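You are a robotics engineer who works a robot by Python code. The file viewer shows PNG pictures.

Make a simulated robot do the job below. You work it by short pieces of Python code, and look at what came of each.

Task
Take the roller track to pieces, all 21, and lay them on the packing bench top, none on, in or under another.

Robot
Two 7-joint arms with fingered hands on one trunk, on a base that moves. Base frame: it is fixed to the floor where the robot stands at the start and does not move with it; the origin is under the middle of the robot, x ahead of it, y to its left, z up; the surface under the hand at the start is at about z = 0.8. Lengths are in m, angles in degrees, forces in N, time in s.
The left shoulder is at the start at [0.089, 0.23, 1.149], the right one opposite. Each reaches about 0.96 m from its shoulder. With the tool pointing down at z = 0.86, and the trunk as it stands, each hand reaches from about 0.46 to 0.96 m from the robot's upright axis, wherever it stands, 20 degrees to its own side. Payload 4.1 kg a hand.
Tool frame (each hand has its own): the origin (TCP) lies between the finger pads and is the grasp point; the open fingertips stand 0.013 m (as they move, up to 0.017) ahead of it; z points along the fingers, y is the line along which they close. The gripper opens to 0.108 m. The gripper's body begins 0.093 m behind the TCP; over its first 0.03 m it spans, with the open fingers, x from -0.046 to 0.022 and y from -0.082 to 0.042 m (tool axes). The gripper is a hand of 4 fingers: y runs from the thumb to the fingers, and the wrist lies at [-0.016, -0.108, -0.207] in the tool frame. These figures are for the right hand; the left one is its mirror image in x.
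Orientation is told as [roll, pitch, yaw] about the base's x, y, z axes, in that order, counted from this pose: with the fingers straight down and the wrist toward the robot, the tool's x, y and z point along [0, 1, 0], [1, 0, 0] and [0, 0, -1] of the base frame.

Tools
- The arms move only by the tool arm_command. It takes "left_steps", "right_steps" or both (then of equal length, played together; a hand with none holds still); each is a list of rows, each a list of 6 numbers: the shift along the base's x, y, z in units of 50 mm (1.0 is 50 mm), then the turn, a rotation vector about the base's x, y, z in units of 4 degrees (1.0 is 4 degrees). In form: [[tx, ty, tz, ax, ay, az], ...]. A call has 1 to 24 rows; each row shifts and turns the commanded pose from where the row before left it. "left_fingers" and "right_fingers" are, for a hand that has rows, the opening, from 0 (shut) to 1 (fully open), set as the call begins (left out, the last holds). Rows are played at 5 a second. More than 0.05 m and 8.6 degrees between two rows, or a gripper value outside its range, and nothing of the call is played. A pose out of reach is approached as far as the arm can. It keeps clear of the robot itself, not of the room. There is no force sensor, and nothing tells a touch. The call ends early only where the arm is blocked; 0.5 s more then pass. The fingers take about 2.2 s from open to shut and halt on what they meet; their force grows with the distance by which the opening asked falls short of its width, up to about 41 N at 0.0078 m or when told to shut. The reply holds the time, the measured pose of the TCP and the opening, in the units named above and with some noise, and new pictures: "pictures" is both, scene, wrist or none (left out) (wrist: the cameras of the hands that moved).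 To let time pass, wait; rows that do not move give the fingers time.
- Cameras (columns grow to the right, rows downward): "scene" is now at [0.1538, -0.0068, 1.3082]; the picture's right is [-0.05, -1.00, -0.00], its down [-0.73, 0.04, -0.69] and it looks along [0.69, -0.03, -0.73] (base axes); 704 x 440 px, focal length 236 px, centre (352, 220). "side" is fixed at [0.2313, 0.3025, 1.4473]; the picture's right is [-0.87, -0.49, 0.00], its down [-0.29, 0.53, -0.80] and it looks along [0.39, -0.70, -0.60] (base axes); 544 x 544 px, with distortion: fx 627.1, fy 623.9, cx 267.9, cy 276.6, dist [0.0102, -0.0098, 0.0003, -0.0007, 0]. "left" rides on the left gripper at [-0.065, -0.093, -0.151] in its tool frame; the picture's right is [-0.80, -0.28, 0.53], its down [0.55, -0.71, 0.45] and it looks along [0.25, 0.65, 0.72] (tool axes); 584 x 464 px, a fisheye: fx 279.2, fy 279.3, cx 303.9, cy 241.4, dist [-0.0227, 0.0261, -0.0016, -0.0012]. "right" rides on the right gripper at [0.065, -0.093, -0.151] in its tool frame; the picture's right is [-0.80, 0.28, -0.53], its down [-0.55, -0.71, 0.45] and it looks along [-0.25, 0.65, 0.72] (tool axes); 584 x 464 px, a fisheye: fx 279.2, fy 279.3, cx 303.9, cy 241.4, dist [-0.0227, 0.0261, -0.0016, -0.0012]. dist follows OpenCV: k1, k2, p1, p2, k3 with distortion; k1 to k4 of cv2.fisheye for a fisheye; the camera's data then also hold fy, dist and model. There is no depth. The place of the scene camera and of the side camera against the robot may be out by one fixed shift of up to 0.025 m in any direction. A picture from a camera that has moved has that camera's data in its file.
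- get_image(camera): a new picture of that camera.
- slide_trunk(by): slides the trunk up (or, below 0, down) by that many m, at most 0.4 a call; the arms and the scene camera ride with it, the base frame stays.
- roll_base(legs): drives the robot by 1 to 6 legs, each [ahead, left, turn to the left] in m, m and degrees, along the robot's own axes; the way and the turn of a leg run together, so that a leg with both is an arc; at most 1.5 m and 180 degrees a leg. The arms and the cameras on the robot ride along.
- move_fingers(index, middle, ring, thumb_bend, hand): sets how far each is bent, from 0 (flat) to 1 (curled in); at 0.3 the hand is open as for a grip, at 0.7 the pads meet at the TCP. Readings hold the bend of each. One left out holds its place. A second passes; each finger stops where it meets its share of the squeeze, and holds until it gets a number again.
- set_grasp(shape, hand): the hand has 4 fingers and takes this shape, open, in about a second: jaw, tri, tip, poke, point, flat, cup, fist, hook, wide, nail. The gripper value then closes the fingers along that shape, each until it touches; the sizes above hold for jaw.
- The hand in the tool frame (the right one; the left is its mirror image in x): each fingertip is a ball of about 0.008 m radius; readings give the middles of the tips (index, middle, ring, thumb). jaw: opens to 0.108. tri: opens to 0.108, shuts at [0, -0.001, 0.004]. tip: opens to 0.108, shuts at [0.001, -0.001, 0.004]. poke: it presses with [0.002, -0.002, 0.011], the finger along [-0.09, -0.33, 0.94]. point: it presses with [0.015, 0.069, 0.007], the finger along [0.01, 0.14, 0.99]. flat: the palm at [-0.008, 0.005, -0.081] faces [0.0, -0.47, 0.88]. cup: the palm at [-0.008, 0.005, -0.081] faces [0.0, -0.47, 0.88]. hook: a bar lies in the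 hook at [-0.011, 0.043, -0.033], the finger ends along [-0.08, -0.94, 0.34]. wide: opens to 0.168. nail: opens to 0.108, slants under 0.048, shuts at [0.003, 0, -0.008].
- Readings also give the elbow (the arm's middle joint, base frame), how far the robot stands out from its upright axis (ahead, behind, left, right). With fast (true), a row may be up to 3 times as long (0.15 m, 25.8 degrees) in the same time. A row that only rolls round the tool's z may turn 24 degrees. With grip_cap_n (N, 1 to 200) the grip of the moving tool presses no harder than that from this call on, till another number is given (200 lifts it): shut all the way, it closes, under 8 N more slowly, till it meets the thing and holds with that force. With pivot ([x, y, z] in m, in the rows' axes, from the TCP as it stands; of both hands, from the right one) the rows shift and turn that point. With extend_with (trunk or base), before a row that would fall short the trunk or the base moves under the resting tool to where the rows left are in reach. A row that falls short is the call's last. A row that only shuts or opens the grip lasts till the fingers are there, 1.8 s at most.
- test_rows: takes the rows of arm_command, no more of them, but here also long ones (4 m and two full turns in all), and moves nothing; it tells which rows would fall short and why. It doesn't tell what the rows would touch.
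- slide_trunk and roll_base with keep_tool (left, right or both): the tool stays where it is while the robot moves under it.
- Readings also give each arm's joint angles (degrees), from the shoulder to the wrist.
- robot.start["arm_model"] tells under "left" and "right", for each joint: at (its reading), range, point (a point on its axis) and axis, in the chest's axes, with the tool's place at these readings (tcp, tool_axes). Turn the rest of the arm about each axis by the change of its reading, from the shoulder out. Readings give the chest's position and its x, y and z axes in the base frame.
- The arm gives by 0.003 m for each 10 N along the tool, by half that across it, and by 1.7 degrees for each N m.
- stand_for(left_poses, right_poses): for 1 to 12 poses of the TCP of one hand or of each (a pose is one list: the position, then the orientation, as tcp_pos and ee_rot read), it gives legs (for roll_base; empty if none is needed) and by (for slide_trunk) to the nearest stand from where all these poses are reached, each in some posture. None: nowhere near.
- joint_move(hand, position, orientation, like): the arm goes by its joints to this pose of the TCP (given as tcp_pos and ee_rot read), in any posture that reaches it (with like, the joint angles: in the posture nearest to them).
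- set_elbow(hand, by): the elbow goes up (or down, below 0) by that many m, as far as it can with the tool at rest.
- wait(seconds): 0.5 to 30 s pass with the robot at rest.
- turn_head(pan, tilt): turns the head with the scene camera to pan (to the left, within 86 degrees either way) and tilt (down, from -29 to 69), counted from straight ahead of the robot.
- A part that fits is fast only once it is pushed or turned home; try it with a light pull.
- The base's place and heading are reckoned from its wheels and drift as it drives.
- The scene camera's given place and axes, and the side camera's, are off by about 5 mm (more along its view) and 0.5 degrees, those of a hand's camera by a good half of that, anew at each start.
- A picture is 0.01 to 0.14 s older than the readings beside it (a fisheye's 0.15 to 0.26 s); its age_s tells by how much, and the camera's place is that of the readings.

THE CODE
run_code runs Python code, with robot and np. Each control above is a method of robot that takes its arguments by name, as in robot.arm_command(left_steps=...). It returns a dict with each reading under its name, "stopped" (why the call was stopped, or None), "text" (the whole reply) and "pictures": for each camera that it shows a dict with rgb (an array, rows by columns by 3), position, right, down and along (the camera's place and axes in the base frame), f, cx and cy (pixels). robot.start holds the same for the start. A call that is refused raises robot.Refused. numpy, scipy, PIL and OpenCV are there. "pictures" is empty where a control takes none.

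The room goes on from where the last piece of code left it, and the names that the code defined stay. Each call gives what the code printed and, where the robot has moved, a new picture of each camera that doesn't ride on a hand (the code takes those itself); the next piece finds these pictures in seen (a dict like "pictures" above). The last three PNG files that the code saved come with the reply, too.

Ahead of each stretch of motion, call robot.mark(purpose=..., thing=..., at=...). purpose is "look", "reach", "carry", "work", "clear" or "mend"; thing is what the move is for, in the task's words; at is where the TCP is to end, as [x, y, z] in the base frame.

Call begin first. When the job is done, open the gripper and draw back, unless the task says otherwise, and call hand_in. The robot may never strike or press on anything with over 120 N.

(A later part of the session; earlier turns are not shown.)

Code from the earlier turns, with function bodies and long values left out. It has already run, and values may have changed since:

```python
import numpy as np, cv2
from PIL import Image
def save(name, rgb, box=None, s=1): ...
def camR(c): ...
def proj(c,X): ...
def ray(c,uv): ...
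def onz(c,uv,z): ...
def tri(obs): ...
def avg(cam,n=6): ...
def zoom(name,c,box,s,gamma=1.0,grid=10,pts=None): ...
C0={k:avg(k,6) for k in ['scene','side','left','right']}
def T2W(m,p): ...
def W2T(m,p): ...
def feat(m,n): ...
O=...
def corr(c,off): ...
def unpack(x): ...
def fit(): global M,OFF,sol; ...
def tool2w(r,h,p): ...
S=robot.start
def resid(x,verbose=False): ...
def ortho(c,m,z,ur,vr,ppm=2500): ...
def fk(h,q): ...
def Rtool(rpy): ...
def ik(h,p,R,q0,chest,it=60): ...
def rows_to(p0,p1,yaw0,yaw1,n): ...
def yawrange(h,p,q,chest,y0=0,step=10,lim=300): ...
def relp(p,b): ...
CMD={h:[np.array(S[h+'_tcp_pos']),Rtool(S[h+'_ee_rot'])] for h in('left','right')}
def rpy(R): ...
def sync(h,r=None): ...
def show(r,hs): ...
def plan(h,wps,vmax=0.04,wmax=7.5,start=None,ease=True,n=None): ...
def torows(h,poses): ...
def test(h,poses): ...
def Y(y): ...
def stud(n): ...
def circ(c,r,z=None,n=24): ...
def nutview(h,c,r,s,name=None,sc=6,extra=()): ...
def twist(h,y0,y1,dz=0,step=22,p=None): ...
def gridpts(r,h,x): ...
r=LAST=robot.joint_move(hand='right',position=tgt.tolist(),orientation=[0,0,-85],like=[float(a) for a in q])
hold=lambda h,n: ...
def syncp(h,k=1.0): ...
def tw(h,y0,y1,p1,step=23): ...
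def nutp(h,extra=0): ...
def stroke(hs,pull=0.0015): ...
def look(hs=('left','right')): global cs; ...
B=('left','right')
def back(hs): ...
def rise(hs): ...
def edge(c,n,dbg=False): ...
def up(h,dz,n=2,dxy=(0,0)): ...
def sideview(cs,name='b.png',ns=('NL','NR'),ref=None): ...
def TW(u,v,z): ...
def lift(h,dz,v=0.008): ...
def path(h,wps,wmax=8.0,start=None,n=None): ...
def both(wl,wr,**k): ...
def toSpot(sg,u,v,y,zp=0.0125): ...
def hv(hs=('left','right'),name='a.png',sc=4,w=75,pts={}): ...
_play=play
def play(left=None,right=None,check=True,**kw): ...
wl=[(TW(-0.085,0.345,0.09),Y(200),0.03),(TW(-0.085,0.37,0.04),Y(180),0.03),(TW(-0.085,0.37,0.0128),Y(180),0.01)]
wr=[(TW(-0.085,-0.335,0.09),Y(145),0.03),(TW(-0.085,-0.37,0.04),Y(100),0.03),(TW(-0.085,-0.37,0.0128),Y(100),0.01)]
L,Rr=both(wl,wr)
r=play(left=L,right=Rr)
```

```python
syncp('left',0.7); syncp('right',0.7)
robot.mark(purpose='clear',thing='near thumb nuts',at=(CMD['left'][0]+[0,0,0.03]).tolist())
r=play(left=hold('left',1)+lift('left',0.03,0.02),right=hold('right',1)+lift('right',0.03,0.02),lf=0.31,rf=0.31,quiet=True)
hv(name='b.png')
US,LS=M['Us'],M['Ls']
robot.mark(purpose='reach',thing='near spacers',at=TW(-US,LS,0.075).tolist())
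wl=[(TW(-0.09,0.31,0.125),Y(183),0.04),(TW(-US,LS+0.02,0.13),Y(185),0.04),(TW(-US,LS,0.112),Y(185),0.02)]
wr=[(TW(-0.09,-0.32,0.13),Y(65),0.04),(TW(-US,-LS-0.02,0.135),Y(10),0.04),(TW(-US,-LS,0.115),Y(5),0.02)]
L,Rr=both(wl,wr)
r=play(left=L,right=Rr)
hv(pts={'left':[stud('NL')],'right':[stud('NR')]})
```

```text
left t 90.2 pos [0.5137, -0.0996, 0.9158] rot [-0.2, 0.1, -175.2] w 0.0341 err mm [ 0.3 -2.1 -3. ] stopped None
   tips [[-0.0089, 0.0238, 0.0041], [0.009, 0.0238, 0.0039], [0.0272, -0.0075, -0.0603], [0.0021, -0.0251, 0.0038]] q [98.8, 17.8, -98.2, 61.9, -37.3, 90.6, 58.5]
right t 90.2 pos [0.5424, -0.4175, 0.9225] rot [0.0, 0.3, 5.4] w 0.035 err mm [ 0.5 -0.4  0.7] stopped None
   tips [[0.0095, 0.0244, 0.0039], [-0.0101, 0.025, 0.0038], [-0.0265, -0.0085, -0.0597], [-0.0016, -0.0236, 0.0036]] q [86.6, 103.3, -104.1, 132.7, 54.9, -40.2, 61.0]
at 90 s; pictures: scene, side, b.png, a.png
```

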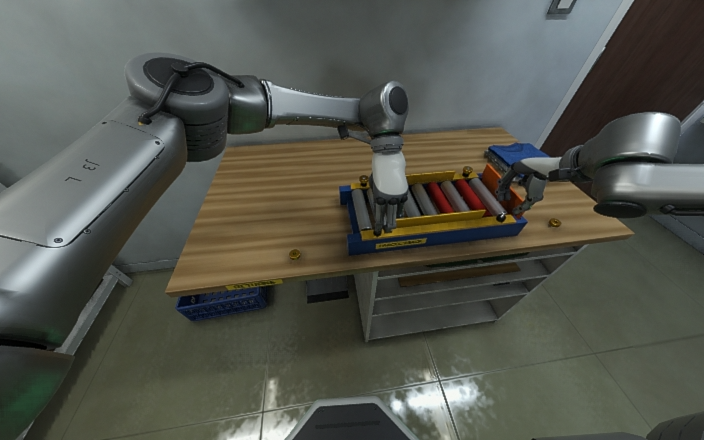

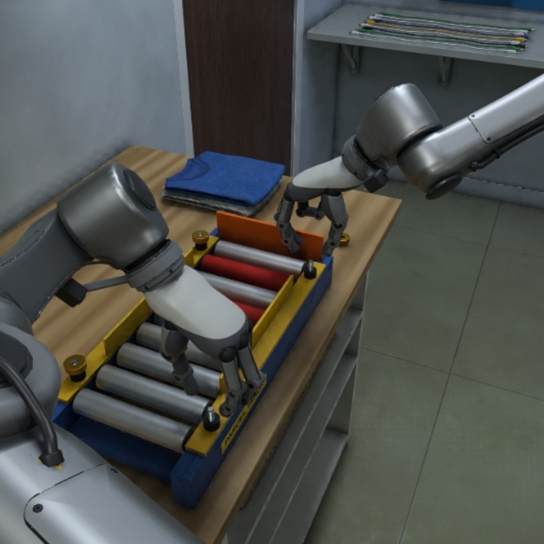

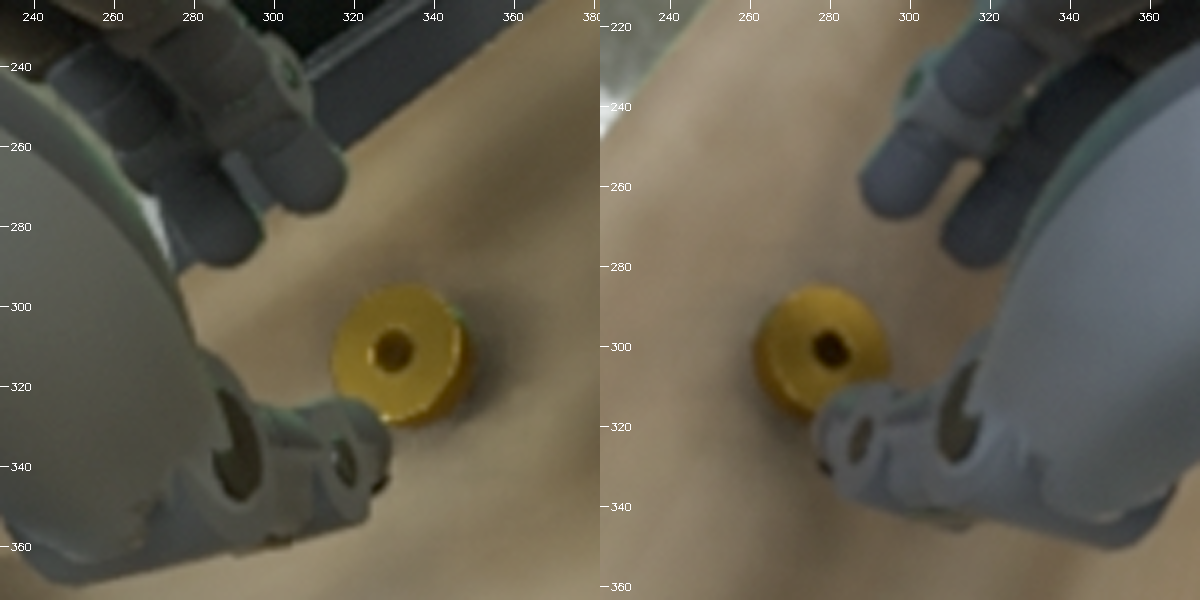

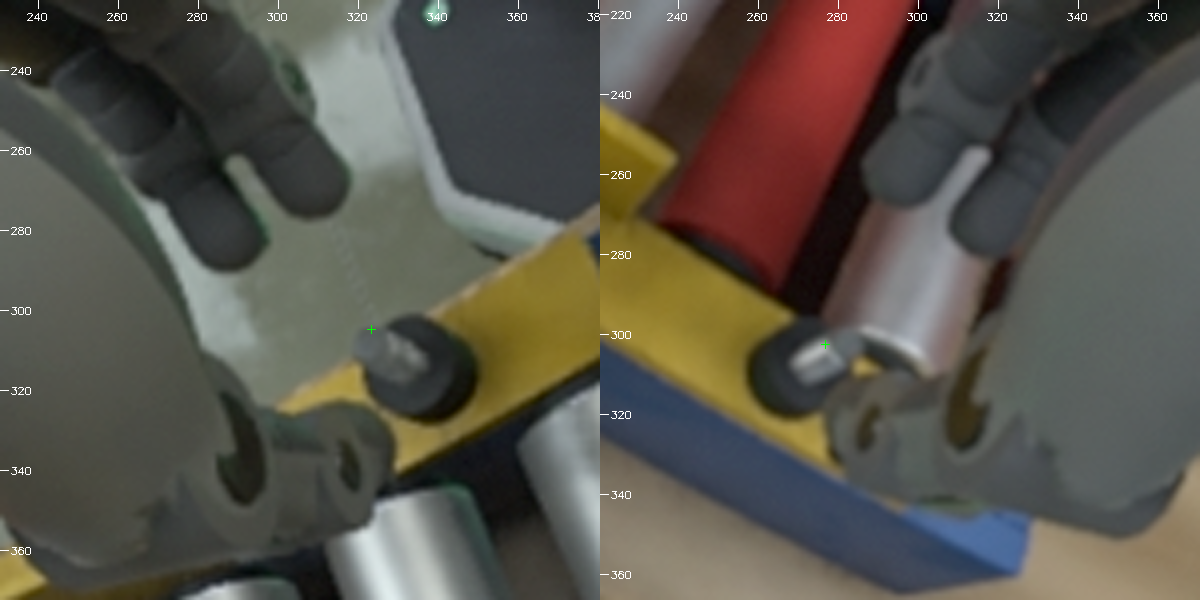

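```python
def shift(ca,cb,uv,w=9,s=6):
    u,v=int(round(uv[0])),int(round(uv[1])); k=8
    g=lambda c,m:cv2.resize(c['rgb'][v-m:v+m+1,u-m:u+m+1].astype(np.float32),None,fx=k,fy=k,interpolation=cv2.INTER_CUBIC)
    res=cv2.matchTemplate(g(cb,w+s),g(ca,w),cv2.TM_CCOEFF_NORMED); _,mx,_,loc=cv2.minMaxLoc(res)
    return np.round(np.array(loc)/k-s,2).tolist(),round(mx,2)
cs=avg('side',5); csc=avg('scene',5)
for n in['rNLot','gNLo','rNRot','rNRob','sFR','rFRot']: print('side',n,shift(C0['side'],cs,O['side'][n]))
for n in['rNLot','rFLit','rNRob','sFR']: print('scene',n,shift(C0['scene'],csc,O['scene'][n]))
print(csc['position'],LAST['robot x, y, heading'],LAST['chest position'])
NOM={'left':np.array([-0.065,-0.093,-0.151]),'right':np.array([0.065,-0.093,-0.151])}
NAX={h:camR(C0[h])@Rtool(S[h+'_ee_rot']) for h in B}
def camtool(h,c,p=None,R=None):
    p=np.array(LAST[h+'_tcp_pos']) if p is None else p; R=Rtool(LAST[h+'_ee_rot']) if R is None else R
    c2=dict(c); c2['position']=p+R@NOM[h]; c2['right'],c2['down'],c2['along']=NAX[h]@R.T
    return corr(c2,OFF[h])
for h,uv,n in(('left',(323,309),'NL'),('right',(282.5,303),'NR')):
    c=avg(h,2); print(h,'cam in tool',np.round((c['position']-np.array(LAST[h+'_tcp_pos']))@Rtool(LAST[h+'_ee_rot']),4))
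    print('  via tcp',np.round((onz(camtool(h,c),uv,stud(n)[2])-stud(n))*1000,1),' via cam',np.round((onz(corr(c,OFF[h]),uv,stud(n)[2])-stud(n))*1000,1))
```

```text
side rNLot ([0.12, 0.38], 0.9)
side gNLo ([-0.5, 0.5], 0.96)
side rNRot ([0.25, 1.5], 0.6)
side rNRob ([0.0, -0.25], 0.99)
side sFR ([0.0, 0.0], 0.99)
side rFRot ([0.0, 0.0], 1.0)
scene rNLot ([0.0, 0.0], 0.93)
scene rFLit ([-0.25, -0.5], 0.99)
scene rNRob ([0.5, -0.5], 0.99)
scene sFR ([0.25, -0.62], 0.95)
[ 0.1549 -0.0078  1.3062] [0.0021, 0.0021, -0.1] [0.005, -0.0022, 1.1161]
left cam in tool [-0.0646 -0.0961 -0.1528]
  via tcp [1.4 0.  0. ]  via cam [ 2.8 -1.2  0. ]
right cam in tool [ 0.0652 -0.0922 -0.1511]
  via tcp [ 1.4 -4.2  0. ]  via cam [ 2.7 -4.   0. ]
at 90 s; pictures: none, as the robot has not moved
```

```python
def intool(h,uv,zt):
    c=camtool(h,C0[h],np.zeros(3),np.eye(3)); return onz(c,uv,zt)
zs=stud('NL')[2]
for h,obs in(('right',[((300.3,287.6),0.8927),((300,288),0.8940),((299,290),0.8948),((299,290),0.8966),((302.3,285.5),0.891)]),('left',[((305,300),0.8931),((305.5,301.7),0.897),((305.5,301.5),0.8965),((306,302.5),0.898),((300,301.3),0.8903),((301.2,299.3),0.8912),((302,302),0.892)])):
    a=np.array([intool(h,uv,z-zs) for uv,z in obs])*1000; print(h,np.round(a,1).tolist(),a.mean(0))
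print('now',np.round(intool('left',(323,309),LAST['left_tcp_pos'][2]-zs)*1000,1),np.round(intool('right',(282.5,303),LAST['right_tcp_pos'][2]-zs)*1000,1))
for h,uvs in(('left',[(308.3,266.5),(287,280)]),('right',[(295,258),(317,271)])):
    print(h,[np.round(intool(h,uv,0.004)*1000,1) for uv in uvs],LAST[h+'_fingertips'][:2])
```

```text
right [[-1.2, 2.1, -2.3], [-1.6, 2.6, -1.0], [-1.8, 1.2, -0.2], [-2.5, 2.4, 1.6], [-1.4, 3.4, -4.0]] [-1.6977275   2.34813332 -1.22637858]
left [[-1.1, -0.8, -1.9], [0.7, 0.2, 2.0], [0.4, 0.1, 1.5], [1.0, 0.1, 3.0], [1.3, -1.4, -4.7], [0.4, -0.0, -3.8], [0.9, -1.6, -3.0]] [ 0.49264119 -0.49681261 -1.03209287]
now [-1.9 -1.2 20.8] [-3.9  0.7 27.5]
left [array([-9.4, 25. ,  4. ]), array([ 9.8, 25.3,  4. ])] [[-0.0089, 0.0238, 0.0041], [0.009, 0.0238, 0.0039]]
right [array([ 8.5, 26.3,  4. ]), array([-12.2,  27.6,   4. ])] [[0.0095, 0.0244, 0.0039], [-0.0101, 0.025, 0.0038]]
at 90 s; pictures: none, as the robot has not moved
```

```python
NOM['right']=NOM['right']+np.array([0.0016,-0.0023,0]); NOM['left']=NOM['left']+np.array([-0.0003,-0.0004,0])
ZS=0.8812
def over(h,uv,zw,zt):
    """commanded TCP that puts the tool axis through the point seen at uv (height zw), at TCP height zt"""
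    d=intool(h,uv,LAST[h+'_tcp_pos'][2]-zw); d[2]=0
    syncp(h); p=CMD[h][0]+CMD[h][1]@d; p[2]=zt; return p
pl=over('left',(323,309),zs,ZS); pr=over('right',(282.5,303),zs,ZS); print(pl,pr)
L,Rr=both([(pl+[0,0,0.02],Y(185),0.015),(pl,Y(185),0.012)],[(pr+[0,0,0.02],Y(5),0.015),(pr,Y(5),0.012)])
r=play(left=L,right=Rr,quiet=True)
r=play(left=hold('left',1),right=hold('right',1),lf=0,rf=0,grip_cap_n=10)
hv(sc=6,w=50)
```

```text
[ 0.51513917 -0.09723813  0.8812    ] [ 0.54096404 -0.41990365  0.8812    ]
left t 93.8 pos [0.5141, -0.096, 0.8825] rot [-0.2, 0.1, -175.2] w 0.0123 err mm [-1.   1.2  1.3] stopped None
   tips [[-0.0087, 0.0104, 0.0048], [0.0103, 0.0124, 0.0054], [0.0268, -0.0068, -0.0674], [0.0004, -0.0164, 0.0027]] q [96.2, 16.9, -99.3, 61.4, -38.9, 88.6, 57.2]
right t 93.8 pos [0.5428, -0.4209, 0.8791] rot [0.0, 0.3, 5.4] w 0.0139 err mm [ 1.8 -1.  -2.1] stopped None
   tips [[0.0102, 0.0144, 0.004], [-0.0092, 0.0118, 0.0027], [-0.0272, -0.0081, -0.0654], [-0.0001, -0.016, 0.0022]] q [79.9, 101.1, -105.4, 131.0, 44.2, -36.0, 67.9]
at 94 s; pictures: scene, side, a.png
```

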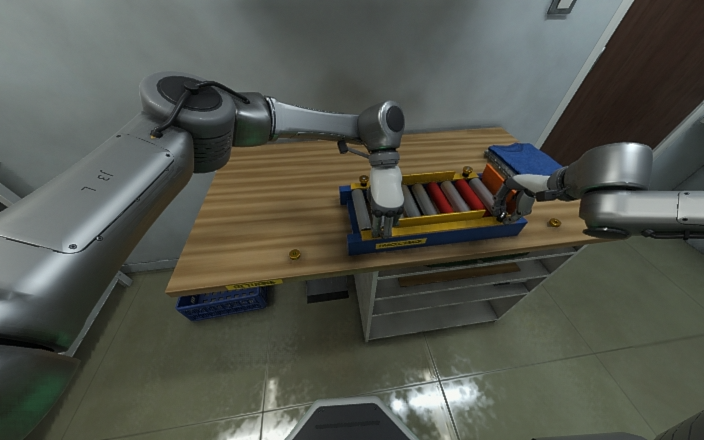

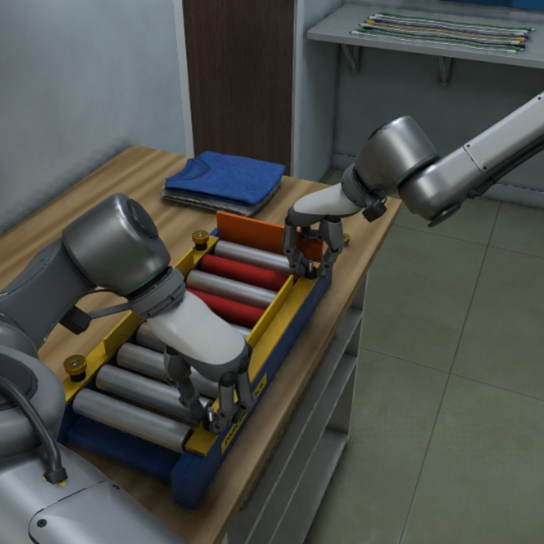

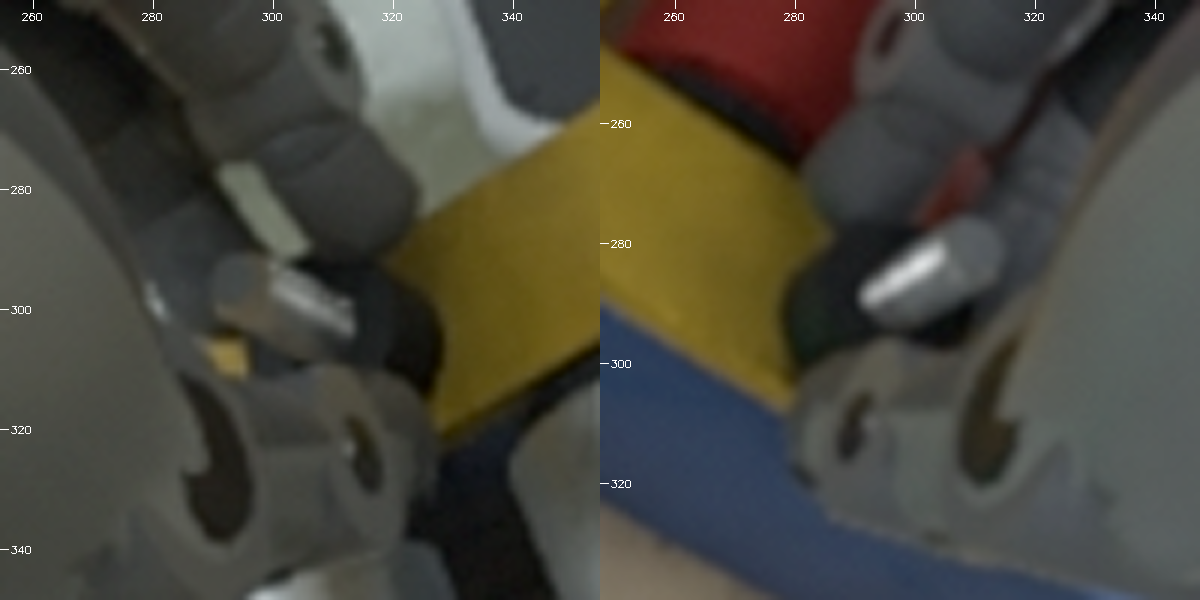

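```python
spotL=TW(-0.085,0.305,0.0145); spotR=TW(-0.085,-0.305,0.0145)
robot.mark(purpose='carry',thing='near spacers',at=spotL.tolist())
def liftpath(h,dz1,dz2,v1=0.008,v2=0.015):
    p,R=CMD[h]; return path(h,[(p+[0,0,dz1],R,v1),(p+[0,0,dz2],R,v2)])
r=play(left=liftpath('left',0.034,0.056),right=liftpath('right',0.034,0.056))
hv(sc=5,w=60)
```

```text
left t 95.7 pos [0.5149, -0.0972, 0.9377] rot [-0.2, 0.1, -175.2] w 0.0001 err mm [-0.2  0.   0.5] stopped None
   tips [[-0.0092, 0.0044, 0.0043], [0.0091, 0.003, 0.0034], [0.0271, -0.0068, -0.0595], [-0.0004, -0.0074, 0.0023]] q [100.0, 18.7, -97.0, 62.3, -36.8, 92.2, 59.3]
right t 95.7 pos [0.5412, -0.4192, 0.937] rot [0.1, 0.2, 5.4] w 0.0123 err mm [ 0.2  0.7 -0.2] stopped None
   tips [[0.0099, 0.0122, 0.0038], [-0.0089, 0.0114, 0.0044], [-0.0274, -0.0041, -0.0705], [-0.0001, -0.016, 0.0022]] q [86.5, 104.6, -101.1, 133.3, 58.7, -41.7, 58.3]
at 96 s; pictures: scene, side, a.png
```

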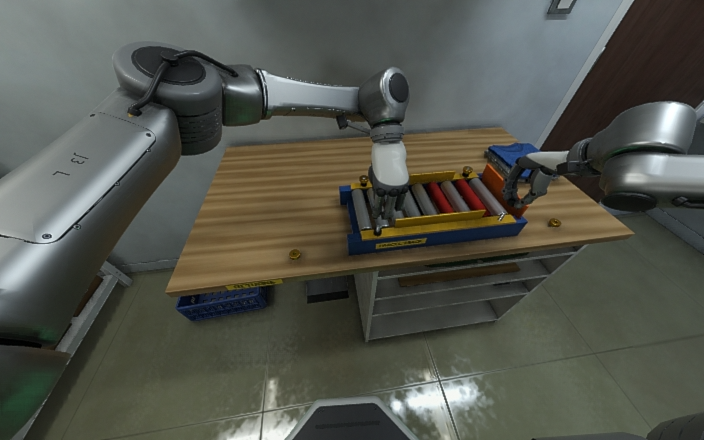

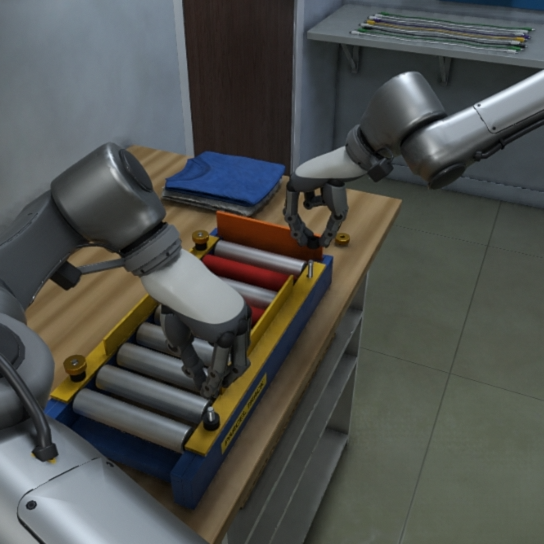

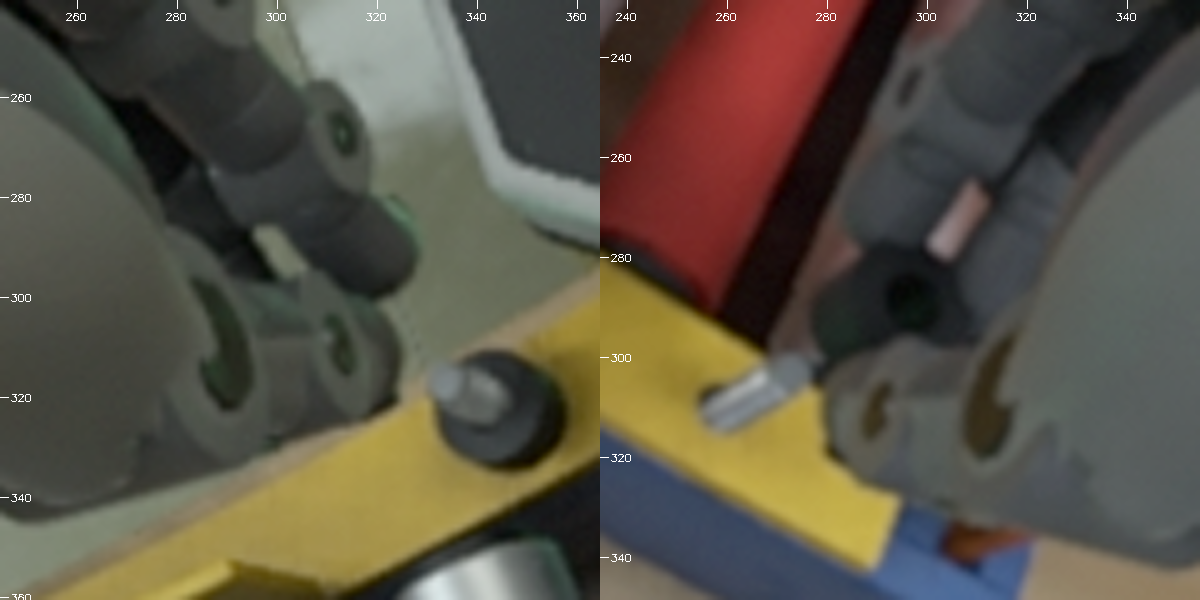

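```python
print('earlier grip',np.round(intool('left',(295,296.5),0.8825-zs)*1000,1),np.round(intool('right',(309,281.5),0.8791-zs)*1000,1))
print('now',np.round(intool('left',(334,317),LAST['left_tcp_pos'][2]-zs)*1000,1))
pl=over('left',(334,317),zs,0.8790); print(pl)
syncp('right',0.7)
robot.mark(purpose='mend',thing='near left spacer',at=pl.tolist())
wl=[(pl+[0,0,0.035],Y(185),0.005),(pl,Y(185),0.01)]
wr=[(TW(-0.085,-0.28,0.13),Y(5),0.04),(TW(-0.085,-0.305,0.09),Y(5),0.04),(TW(-0.085,-0.305,0.04),Y(5),0.03),(TW(-0.085,-0.305,0.0125),Y(5),0.01)]
L,Rr=both(wl,wr)
r=play(left=L,right=Rr,lf=0.30)
hv(sc=6,w=50)
```

```text
earlier grip [ -0.5  -1.8 -12.5] [  1.7  -1.5 -15.9]
now [-0.1 -1.2 42.7]
[ 0.51611547 -0.09699122  0.879     ]
left t 98.9 pos [0.5173, -0.095, 0.8813] rot [-0.2, 0.1, -175.2] w 0.0319 err mm [1.2 2.  2.3] stopped None
   tips [[-0.0088, 0.0244, 0.0039], [0.0101, 0.0241, 0.0043], [0.0271, -0.0068, -0.0595], [0.0019, -0.0241, 0.0029]] q [95.9, 16.6, -99.9, 60.8, -38.7, 88.5, 56.6]
right t 98.9 pos [0.5658, -0.559, 0.8195] rot [0.0, 0.3, 5.4] w 0.013 err mm [0.5 1.2 0.2] stopped None
   tips [[0.0098, 0.0129, 0.0037], [-0.0089, 0.0114, 0.0044], [-0.0274, -0.0041, -0.0705], [-0.0001, -0.016, 0.0022]] q [69.3, 99.5, -104.0, 109.7, 60.4, -17.9, 44.0]
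at 99 s; pictures: scene, side, a.png
```

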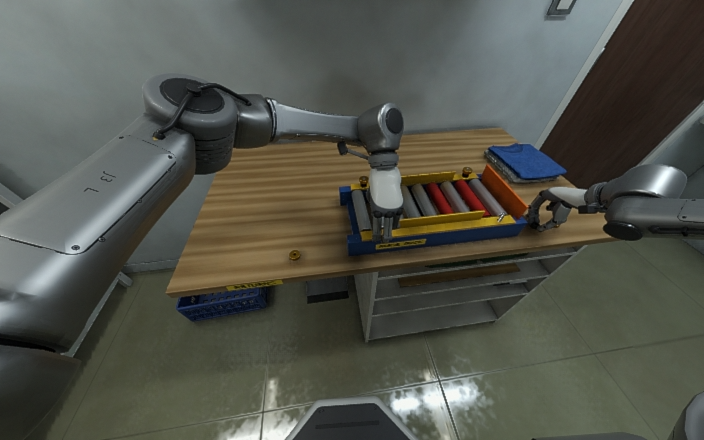

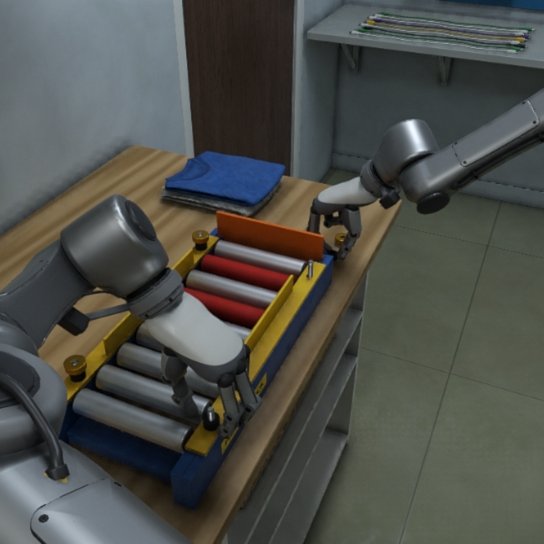

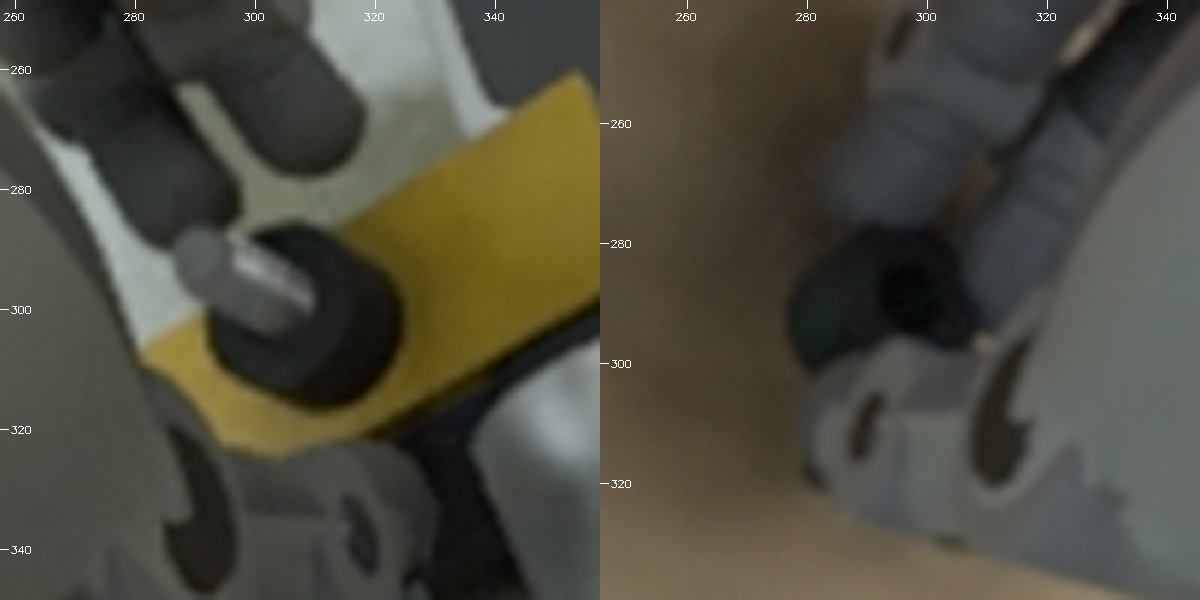

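```python
cs=avg('side',6); cc=corr(cs,OFF['side']); s=stud('NL')
t=tool2w(LAST,'left',LAST['left_fingertips'])
zg=M['zb']+M['H']+M['tg']
im1=zoom(None,cc,(180,395,245,445),10,0.5,grid=5,pts=np.vstack([circ(s,0.0095,zg+0.012,12),circ(s,0.0095,zg,12),s,t]))
im2=zoom(None,cc,(180,395,245,445),10,0.5,grid=5)
Image.fromarray(np.vstack([im1,im2])).save('a.png')
print(zg,np.round(intool('left',(291.5,291.5),0.8813-zs)*1000,1),[np.round(intool('left',(304,298),0.8813-z)*1000,1) for z in(0.877,0.879,0.881,0.883)])
```

```text
0.8672669895696704 [  0.1   2.  -13.7] [array([1.5, 4.4, 4.3]), array([0.7, 3.1, 2.3]), array([-0.2,  1.9,  0.3]), array([-1.1,  0.6, -1.7])]
at 99 s; pictures: a.png
```

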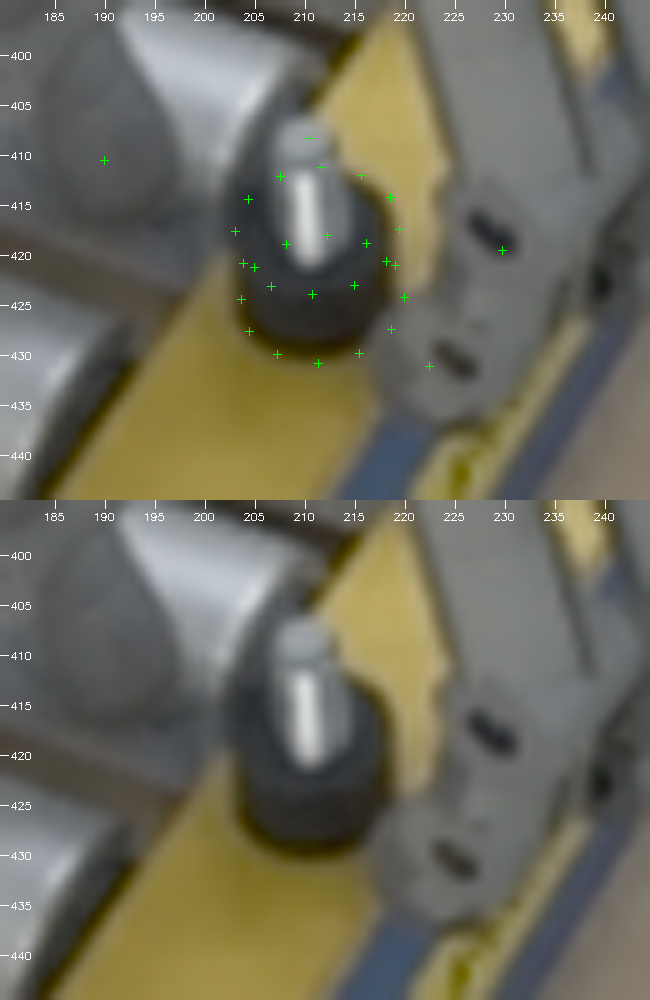

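```python
syncp('left'); syncp('right',0.7)
pl=CMD['left'][0]+CMD['left'][1]@np.array([0,0.0018,0]); pl[2]=0.8786
r=play(left=[(pl,Y(185))],quiet=True)
r=play(left=hold('left',1),right=hold('right',1),lf=0,rf=0.27,grip_cap_n=12)
robot.mark(purpose='carry',thing='near left spacer',at=spotL.tolist())
r=play(left=liftpath('left',0.034,0.056),right=liftpath('right',0.03,0.115,0.015,0.035))
hv(sc=5,w=60)
```

```text
left t 101.3 pos [0.5145, -0.0971, 0.877] rot [-0.2, 0.0, -175.3] w 0.0147 err mm [-1.  -1.9 -1.6] stopped None
   tips [[-0.0087, 0.0119, 0.0036], [0.0093, 0.0162, 0.0033], [0.0273, -0.0071, -0.0659], [0.0006, -0.0151, 0.0026]] q [95.7, 16.3, -100.0, 60.9, -38.7, 88.3, 56.7]
right t 101.3 pos [0.5657, -0.5592, 0.8193] rot [0.1, 0.2, 5.4] w 0.0291 err mm [ 0.1  0.2 -0.1] stopped None
   tips [[0.0096, 0.0223, 0.0039], [-0.0085, 0.0215, 0.0042], [-0.0267, -0.0074, -0.0592], [-0.0011, -0.0233, 0.0027]] q [69.3, 99.5, -104.0, 109.6, 60.5, -17.8, 43.9]
left t 104.0 pos [0.515, -0.0956, 0.9341] rot [-0.2, 0.1, -175.2] w 0.0143 err mm [-0.5 -0.4 -0.5] stopped None
   tips [[-0.0087, 0.0119, 0.0036], [0.0088, 0.0133, 0.0029], [0.0262, -0.0049, -0.0715], [0.0006, -0.0151, 0.0026]] q [99.7, 18.6, -97.6, 62.4, -36.9, 91.5, 58.9]
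right t 104.0 pos [0.5645, -0.5593, 0.9347] rot [0.0, 0.3, 5.4] w 0.0291 err mm [-1.1  0.1  0.3] stopped None
   tips [[0.0096, 0.0223, 0.0039], [-0.0085, 0.0215, 0.0042], [-0.0267, -0.0074, -0.0592], [-0.0011, -0.0233, 0.0027]] q [81.1, 106.8, -96.7, 113.6, 84.7, -34.1, 24.5]
at 104 s; pictures: scene, side, a.png
```

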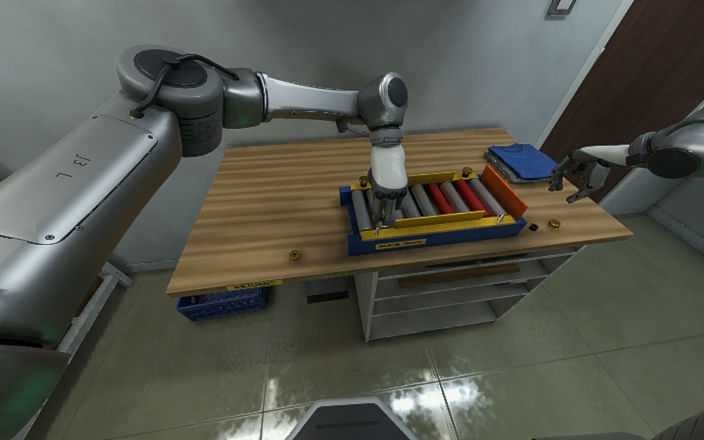

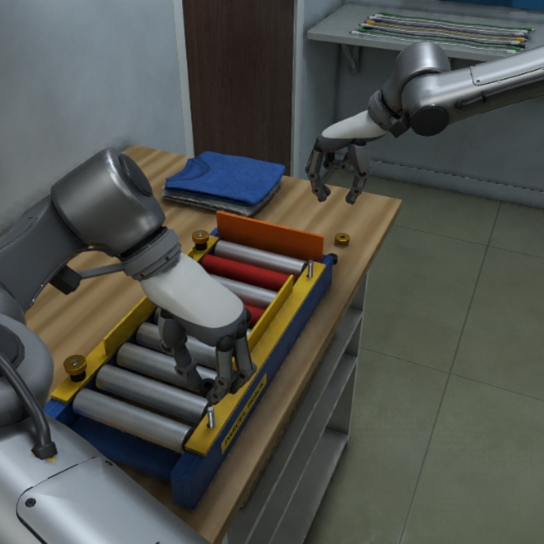

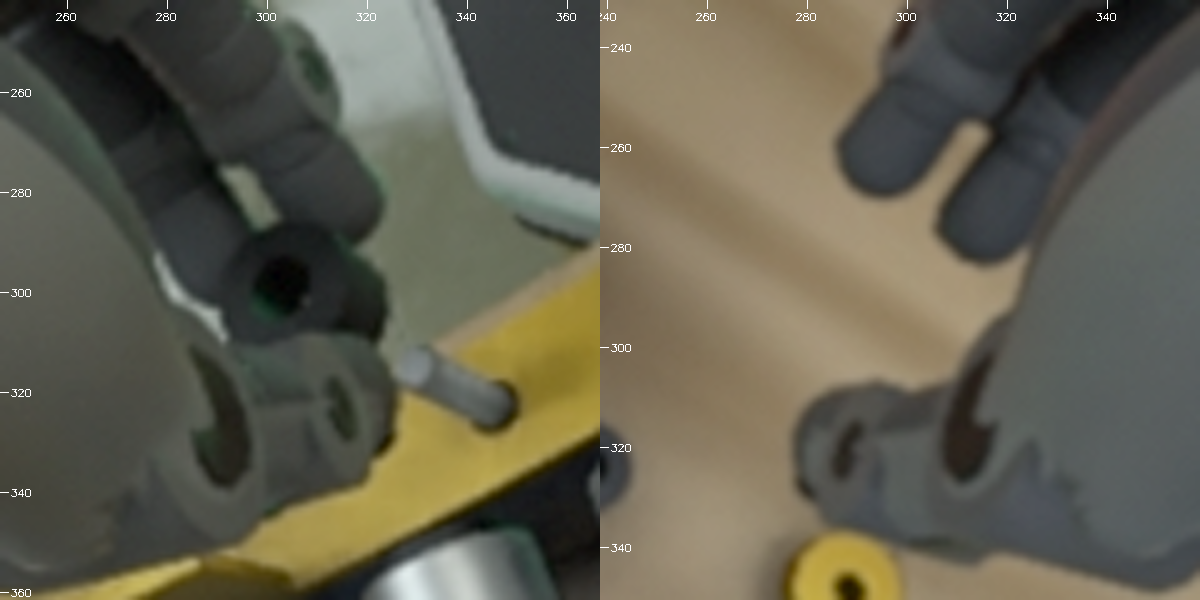

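```python
PSI=np.degrees(M['psi']); UF=M['Uf']
syncp('left',0.5); syncp('right',0.5)
robot.mark(purpose='carry',thing='near left spacer',at=TW(-0.085,0.305,0.012).tolist())
wl=[(TW(-0.087,0.27,0.125),Y(175),0.04),(TW(-0.085,0.305,0.09),Y(170),0.04),(TW(-0.085,0.305,0.04),Y(170),0.03),(TW(-0.085,0.305,0.012),Y(170),0.01)]
wr=[(TW(-UF,-0.2,0.135),Y(PSI),0.04),(TW(-UF,-0.02,0.135),Y(PSI),0.04),(TW(-UF,0,0.115),Y(PSI),0.02)]
L,Rr=both(wl,wr)
r=play(left=L,right=Rr)
fence=np.array([TW(-UF,v,M['Hf']) for v in np.arange(-0.1141,0.115,0.0228)])
def hv(hs=('left','right'),name='a.png',sc=4,w=75,pts={}):
    ims=[]
    for h in hs:
        c=avg(h,2); cc=camtool(h,c); u,v=proj(cc,LAST[h+'_tcp_pos'])[0].round().astype(int)
        ims.append(zoom(None,cc,(max(u-w,0),max(v-w,0),u+w,min(v+w,464)),sc,0.7,grid=20,pts=pts.get(h)))
    H=max(i.shape[0] for i in ims); ims=[np.pad(i,((0,H-i.shape[0]),(0,0),(0,0))) for i in ims]
    Image.fromarray(np.hstack(ims)).save(name)
hv(('left',),sc=4,w=60,name='b.png'); hv(('right',),sc=3,w=170,pts={'right':fence})
```

```text
left t 106.5 pos [0.51, 0.0469, 0.8201] rot [0.1, -0.1, 170.0] w 0.0 err mm [-1.  -0.5  1.3] stopped None
   tips [[-0.01, 0.0041, 0.0034], [0.01, -0.0006, -0.0004], [0.0268, -0.0072, -0.0641], [-0.0018, -0.0045, 0.0016]] q [90.2, 30.7, -103.1, 75.4, -50.6, 89.0, 41.4]
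right t 106.5 pos [0.5381, -0.2559, 0.9204] rot [0.0, 0.2, 5.4] w 0.0291 err mm [-0.   0.5 -1.4] stopped None
   tips [[0.0096, 0.0223, 0.0039], [-0.0085, 0.0215, 0.0042], [-0.0267, -0.0074, -0.0592], [-0.0011, -0.0233, 0.0027]] q [86.7, 85.4, -99.2, 142.7, 43.3, -59.1, 87.8]
at 107 s; pictures: scene, side, b.png, a.png
```

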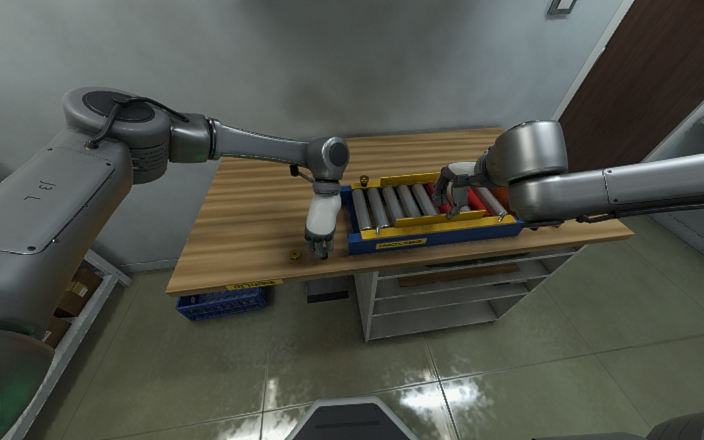

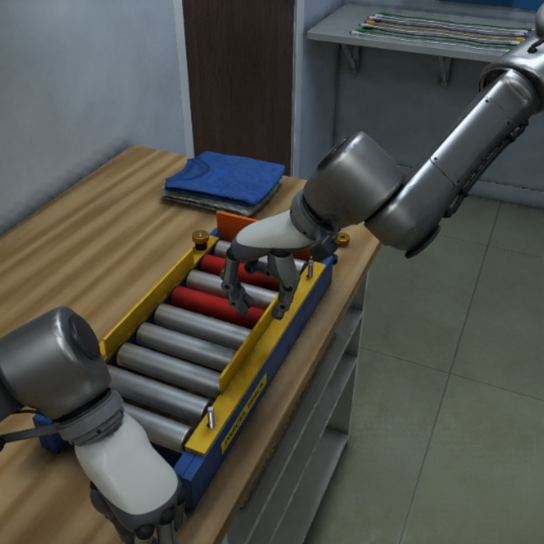

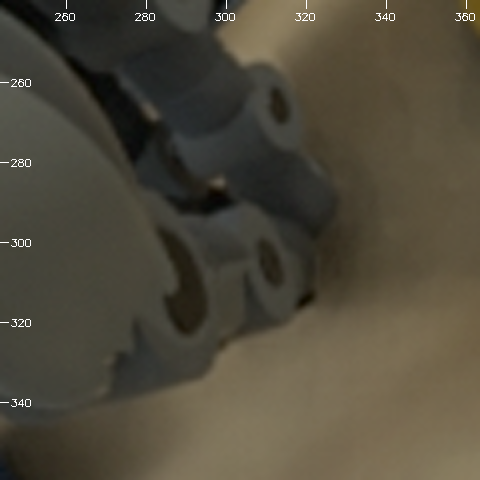

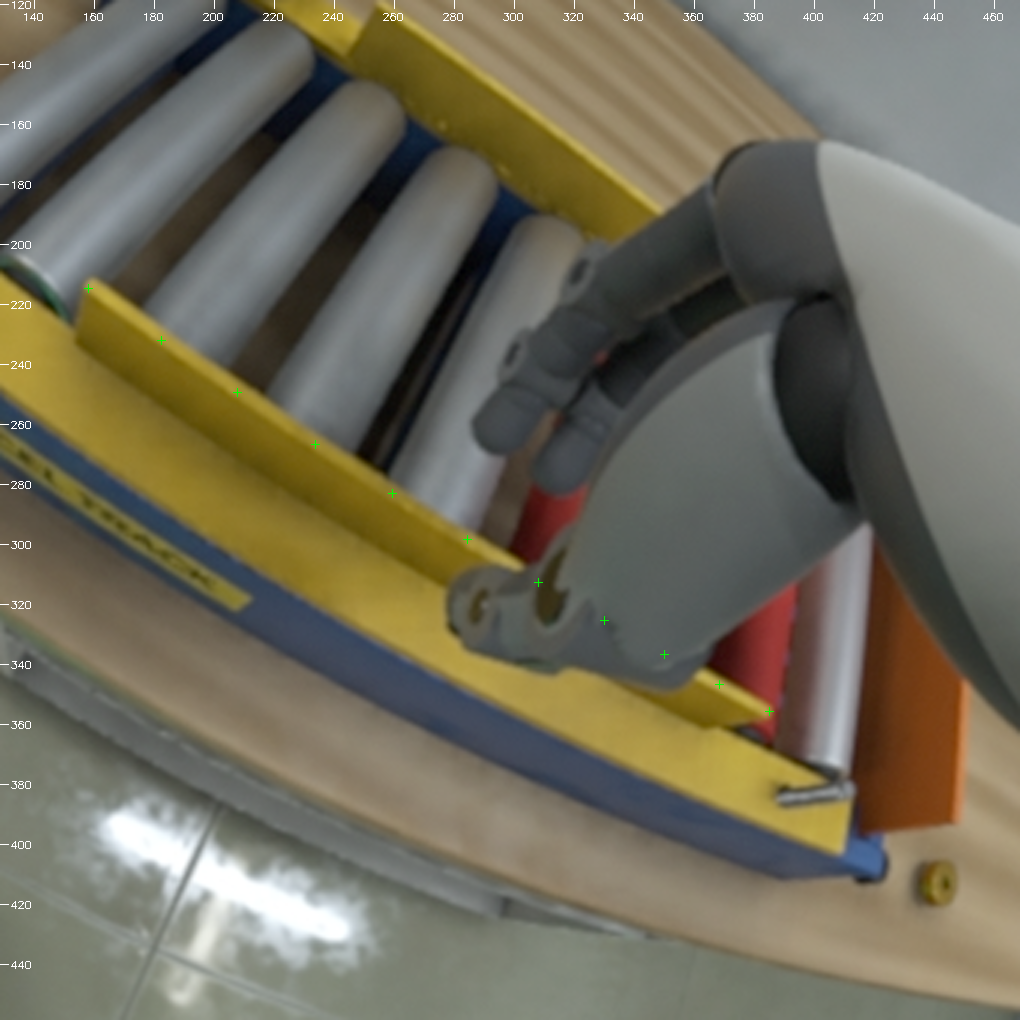

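```python
cl=avg('left',4); csc=avg('scene',6); cs=avg('side',4)
zoom('a.png',cl,(0,0,584,464),2,0.6,grid=40)
zoom('b.png',csc,(250,170,410,330),7,0.6,grid=20)
zoom('c.png',cs,(0,380,300,544),4,0.6,grid=20)
```

```text
at 107 s; pictures: a.png, b.png, c.png
```

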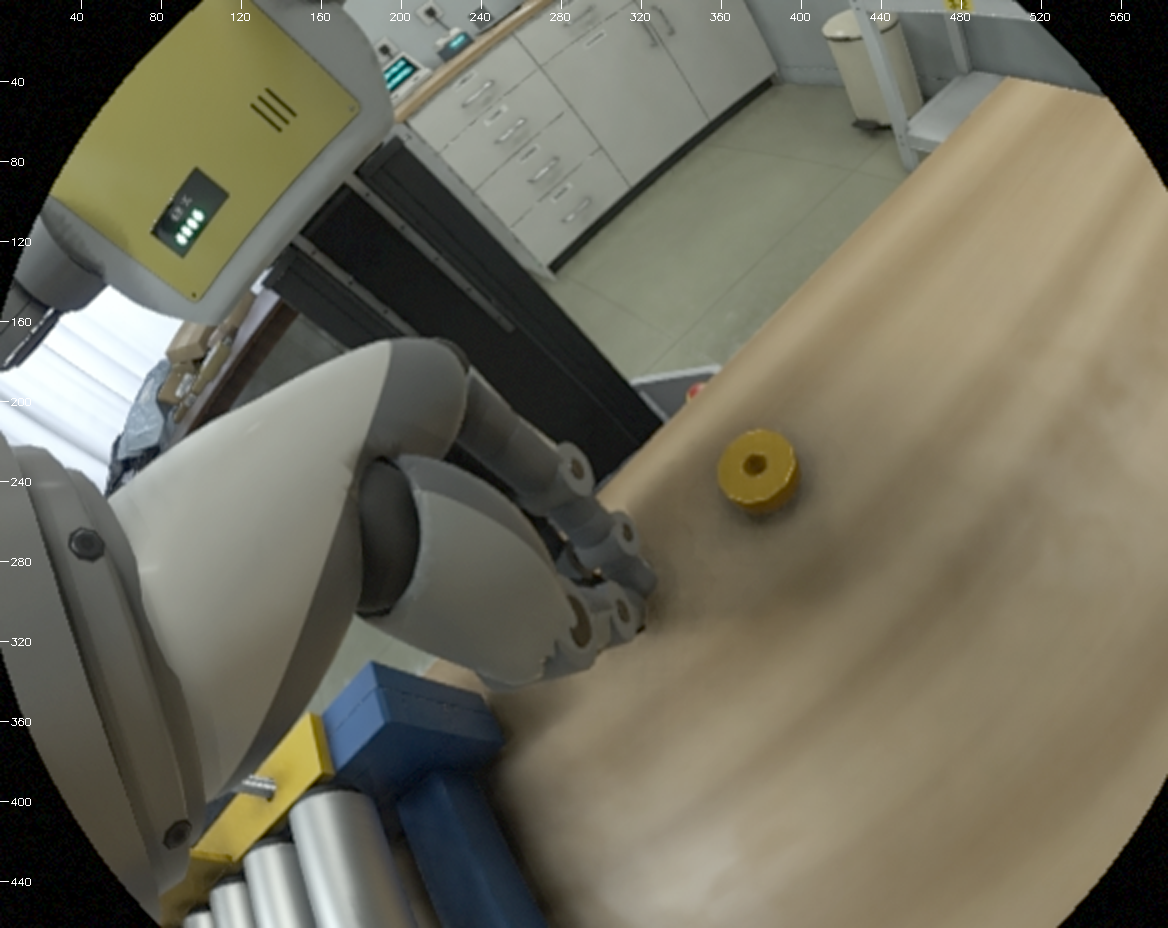

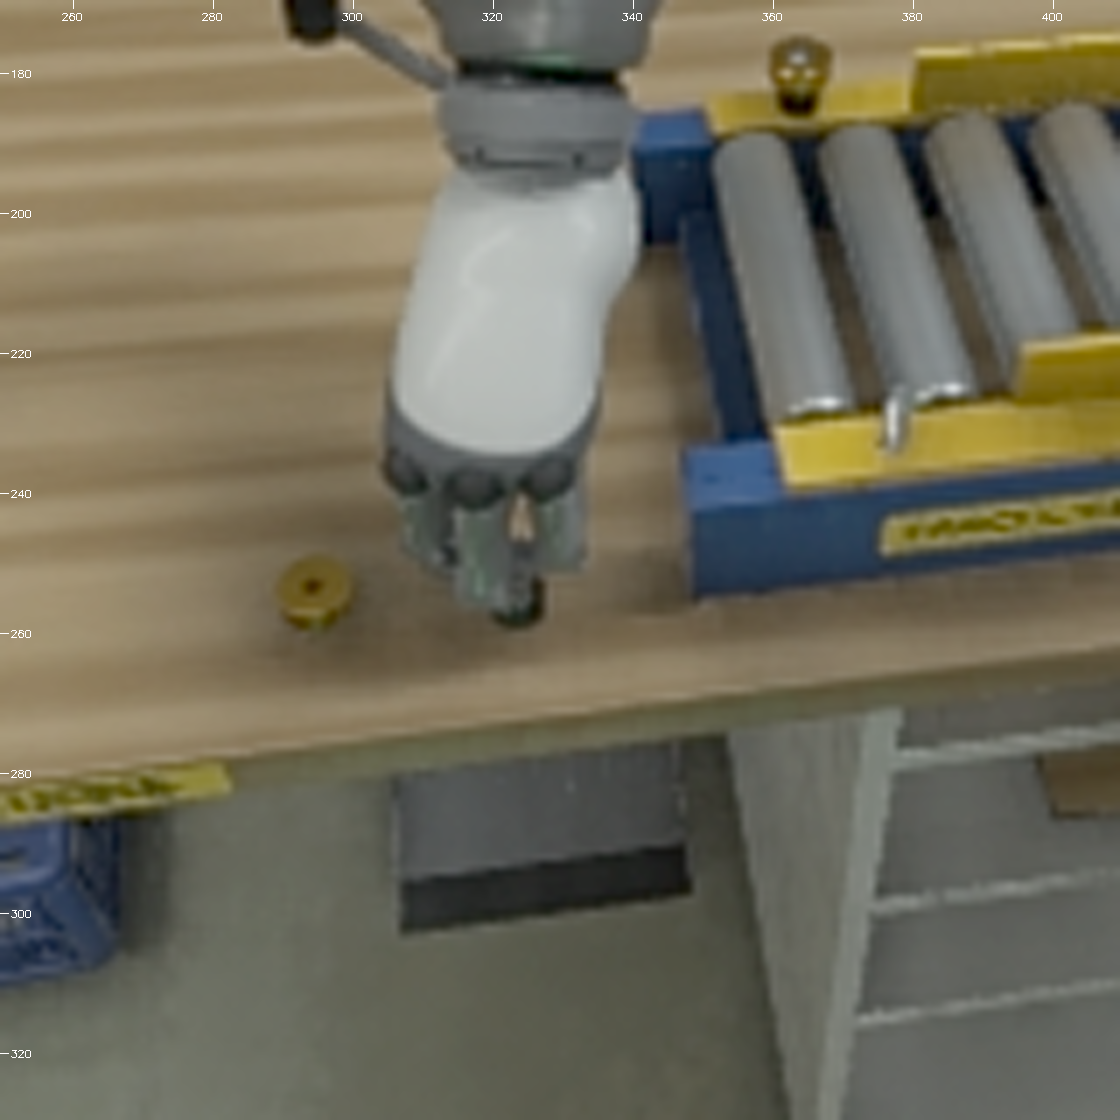

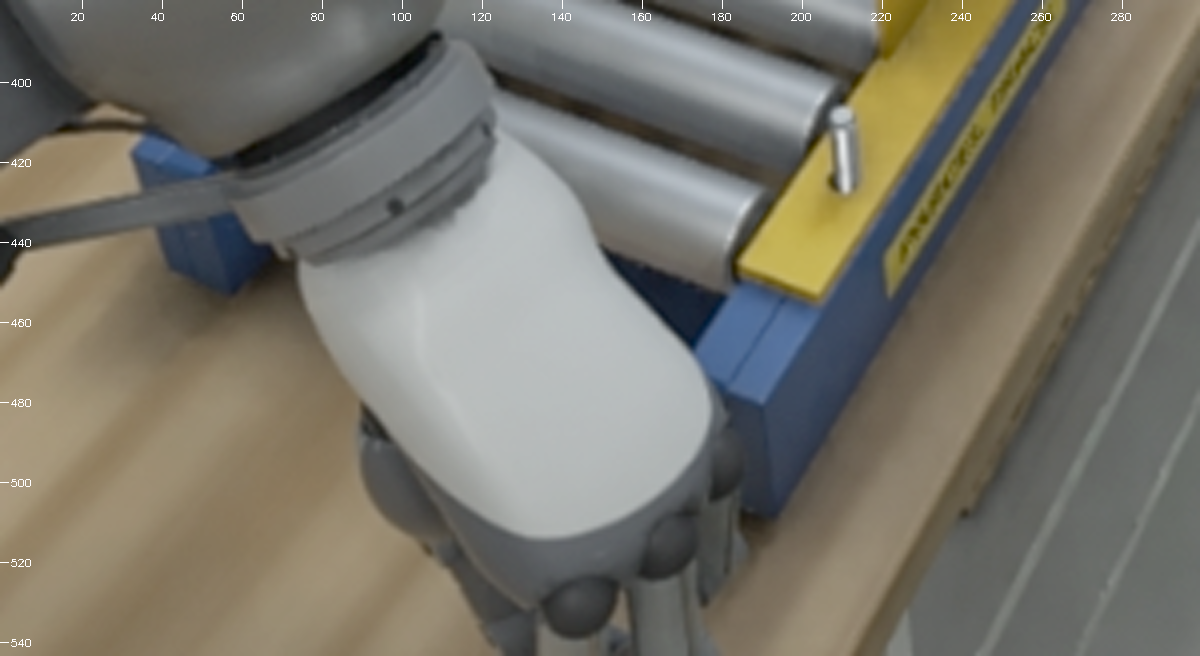

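```python
cc=corr(csc,OFF['scene']); t=tool2w(LAST,'left',LAST['left_fingertips'])
for z in(0.006,0.012):
    X=onz(cc,(323.4,255.3),M['zb']+z); print(z,np.round(W2T(M,X),4),'tool',np.round((X-LAST['left_tcp_pos'])@Rtool(LAST['left_ee_rot'])*1000,1))
a=zoom(None,cc,(303,235,343,270),14,0.5,grid=5,pts=t); b=zoom(None,cc,(303,235,343,270),14,0.5,grid=5)
Image.fromarray(np.hstack([a,b])).save('a.png')
zoom('b.png',camtool('left',cl),(255,245,345,335),10,0.45,grid=10,pts=np.vstack([t,X]))
print(LAST['left_bend'])
```

```text
0.006 [-0.1035  0.297   0.006 ] tool [11.9 14.9  7.3]
0.012 [-0.1077  0.2967  0.012 ] tool [13.3 18.9  1.3]
[0.71, 0.73, 0.97, 0.71]
at 107 s; pictures: a.png, b.png
```

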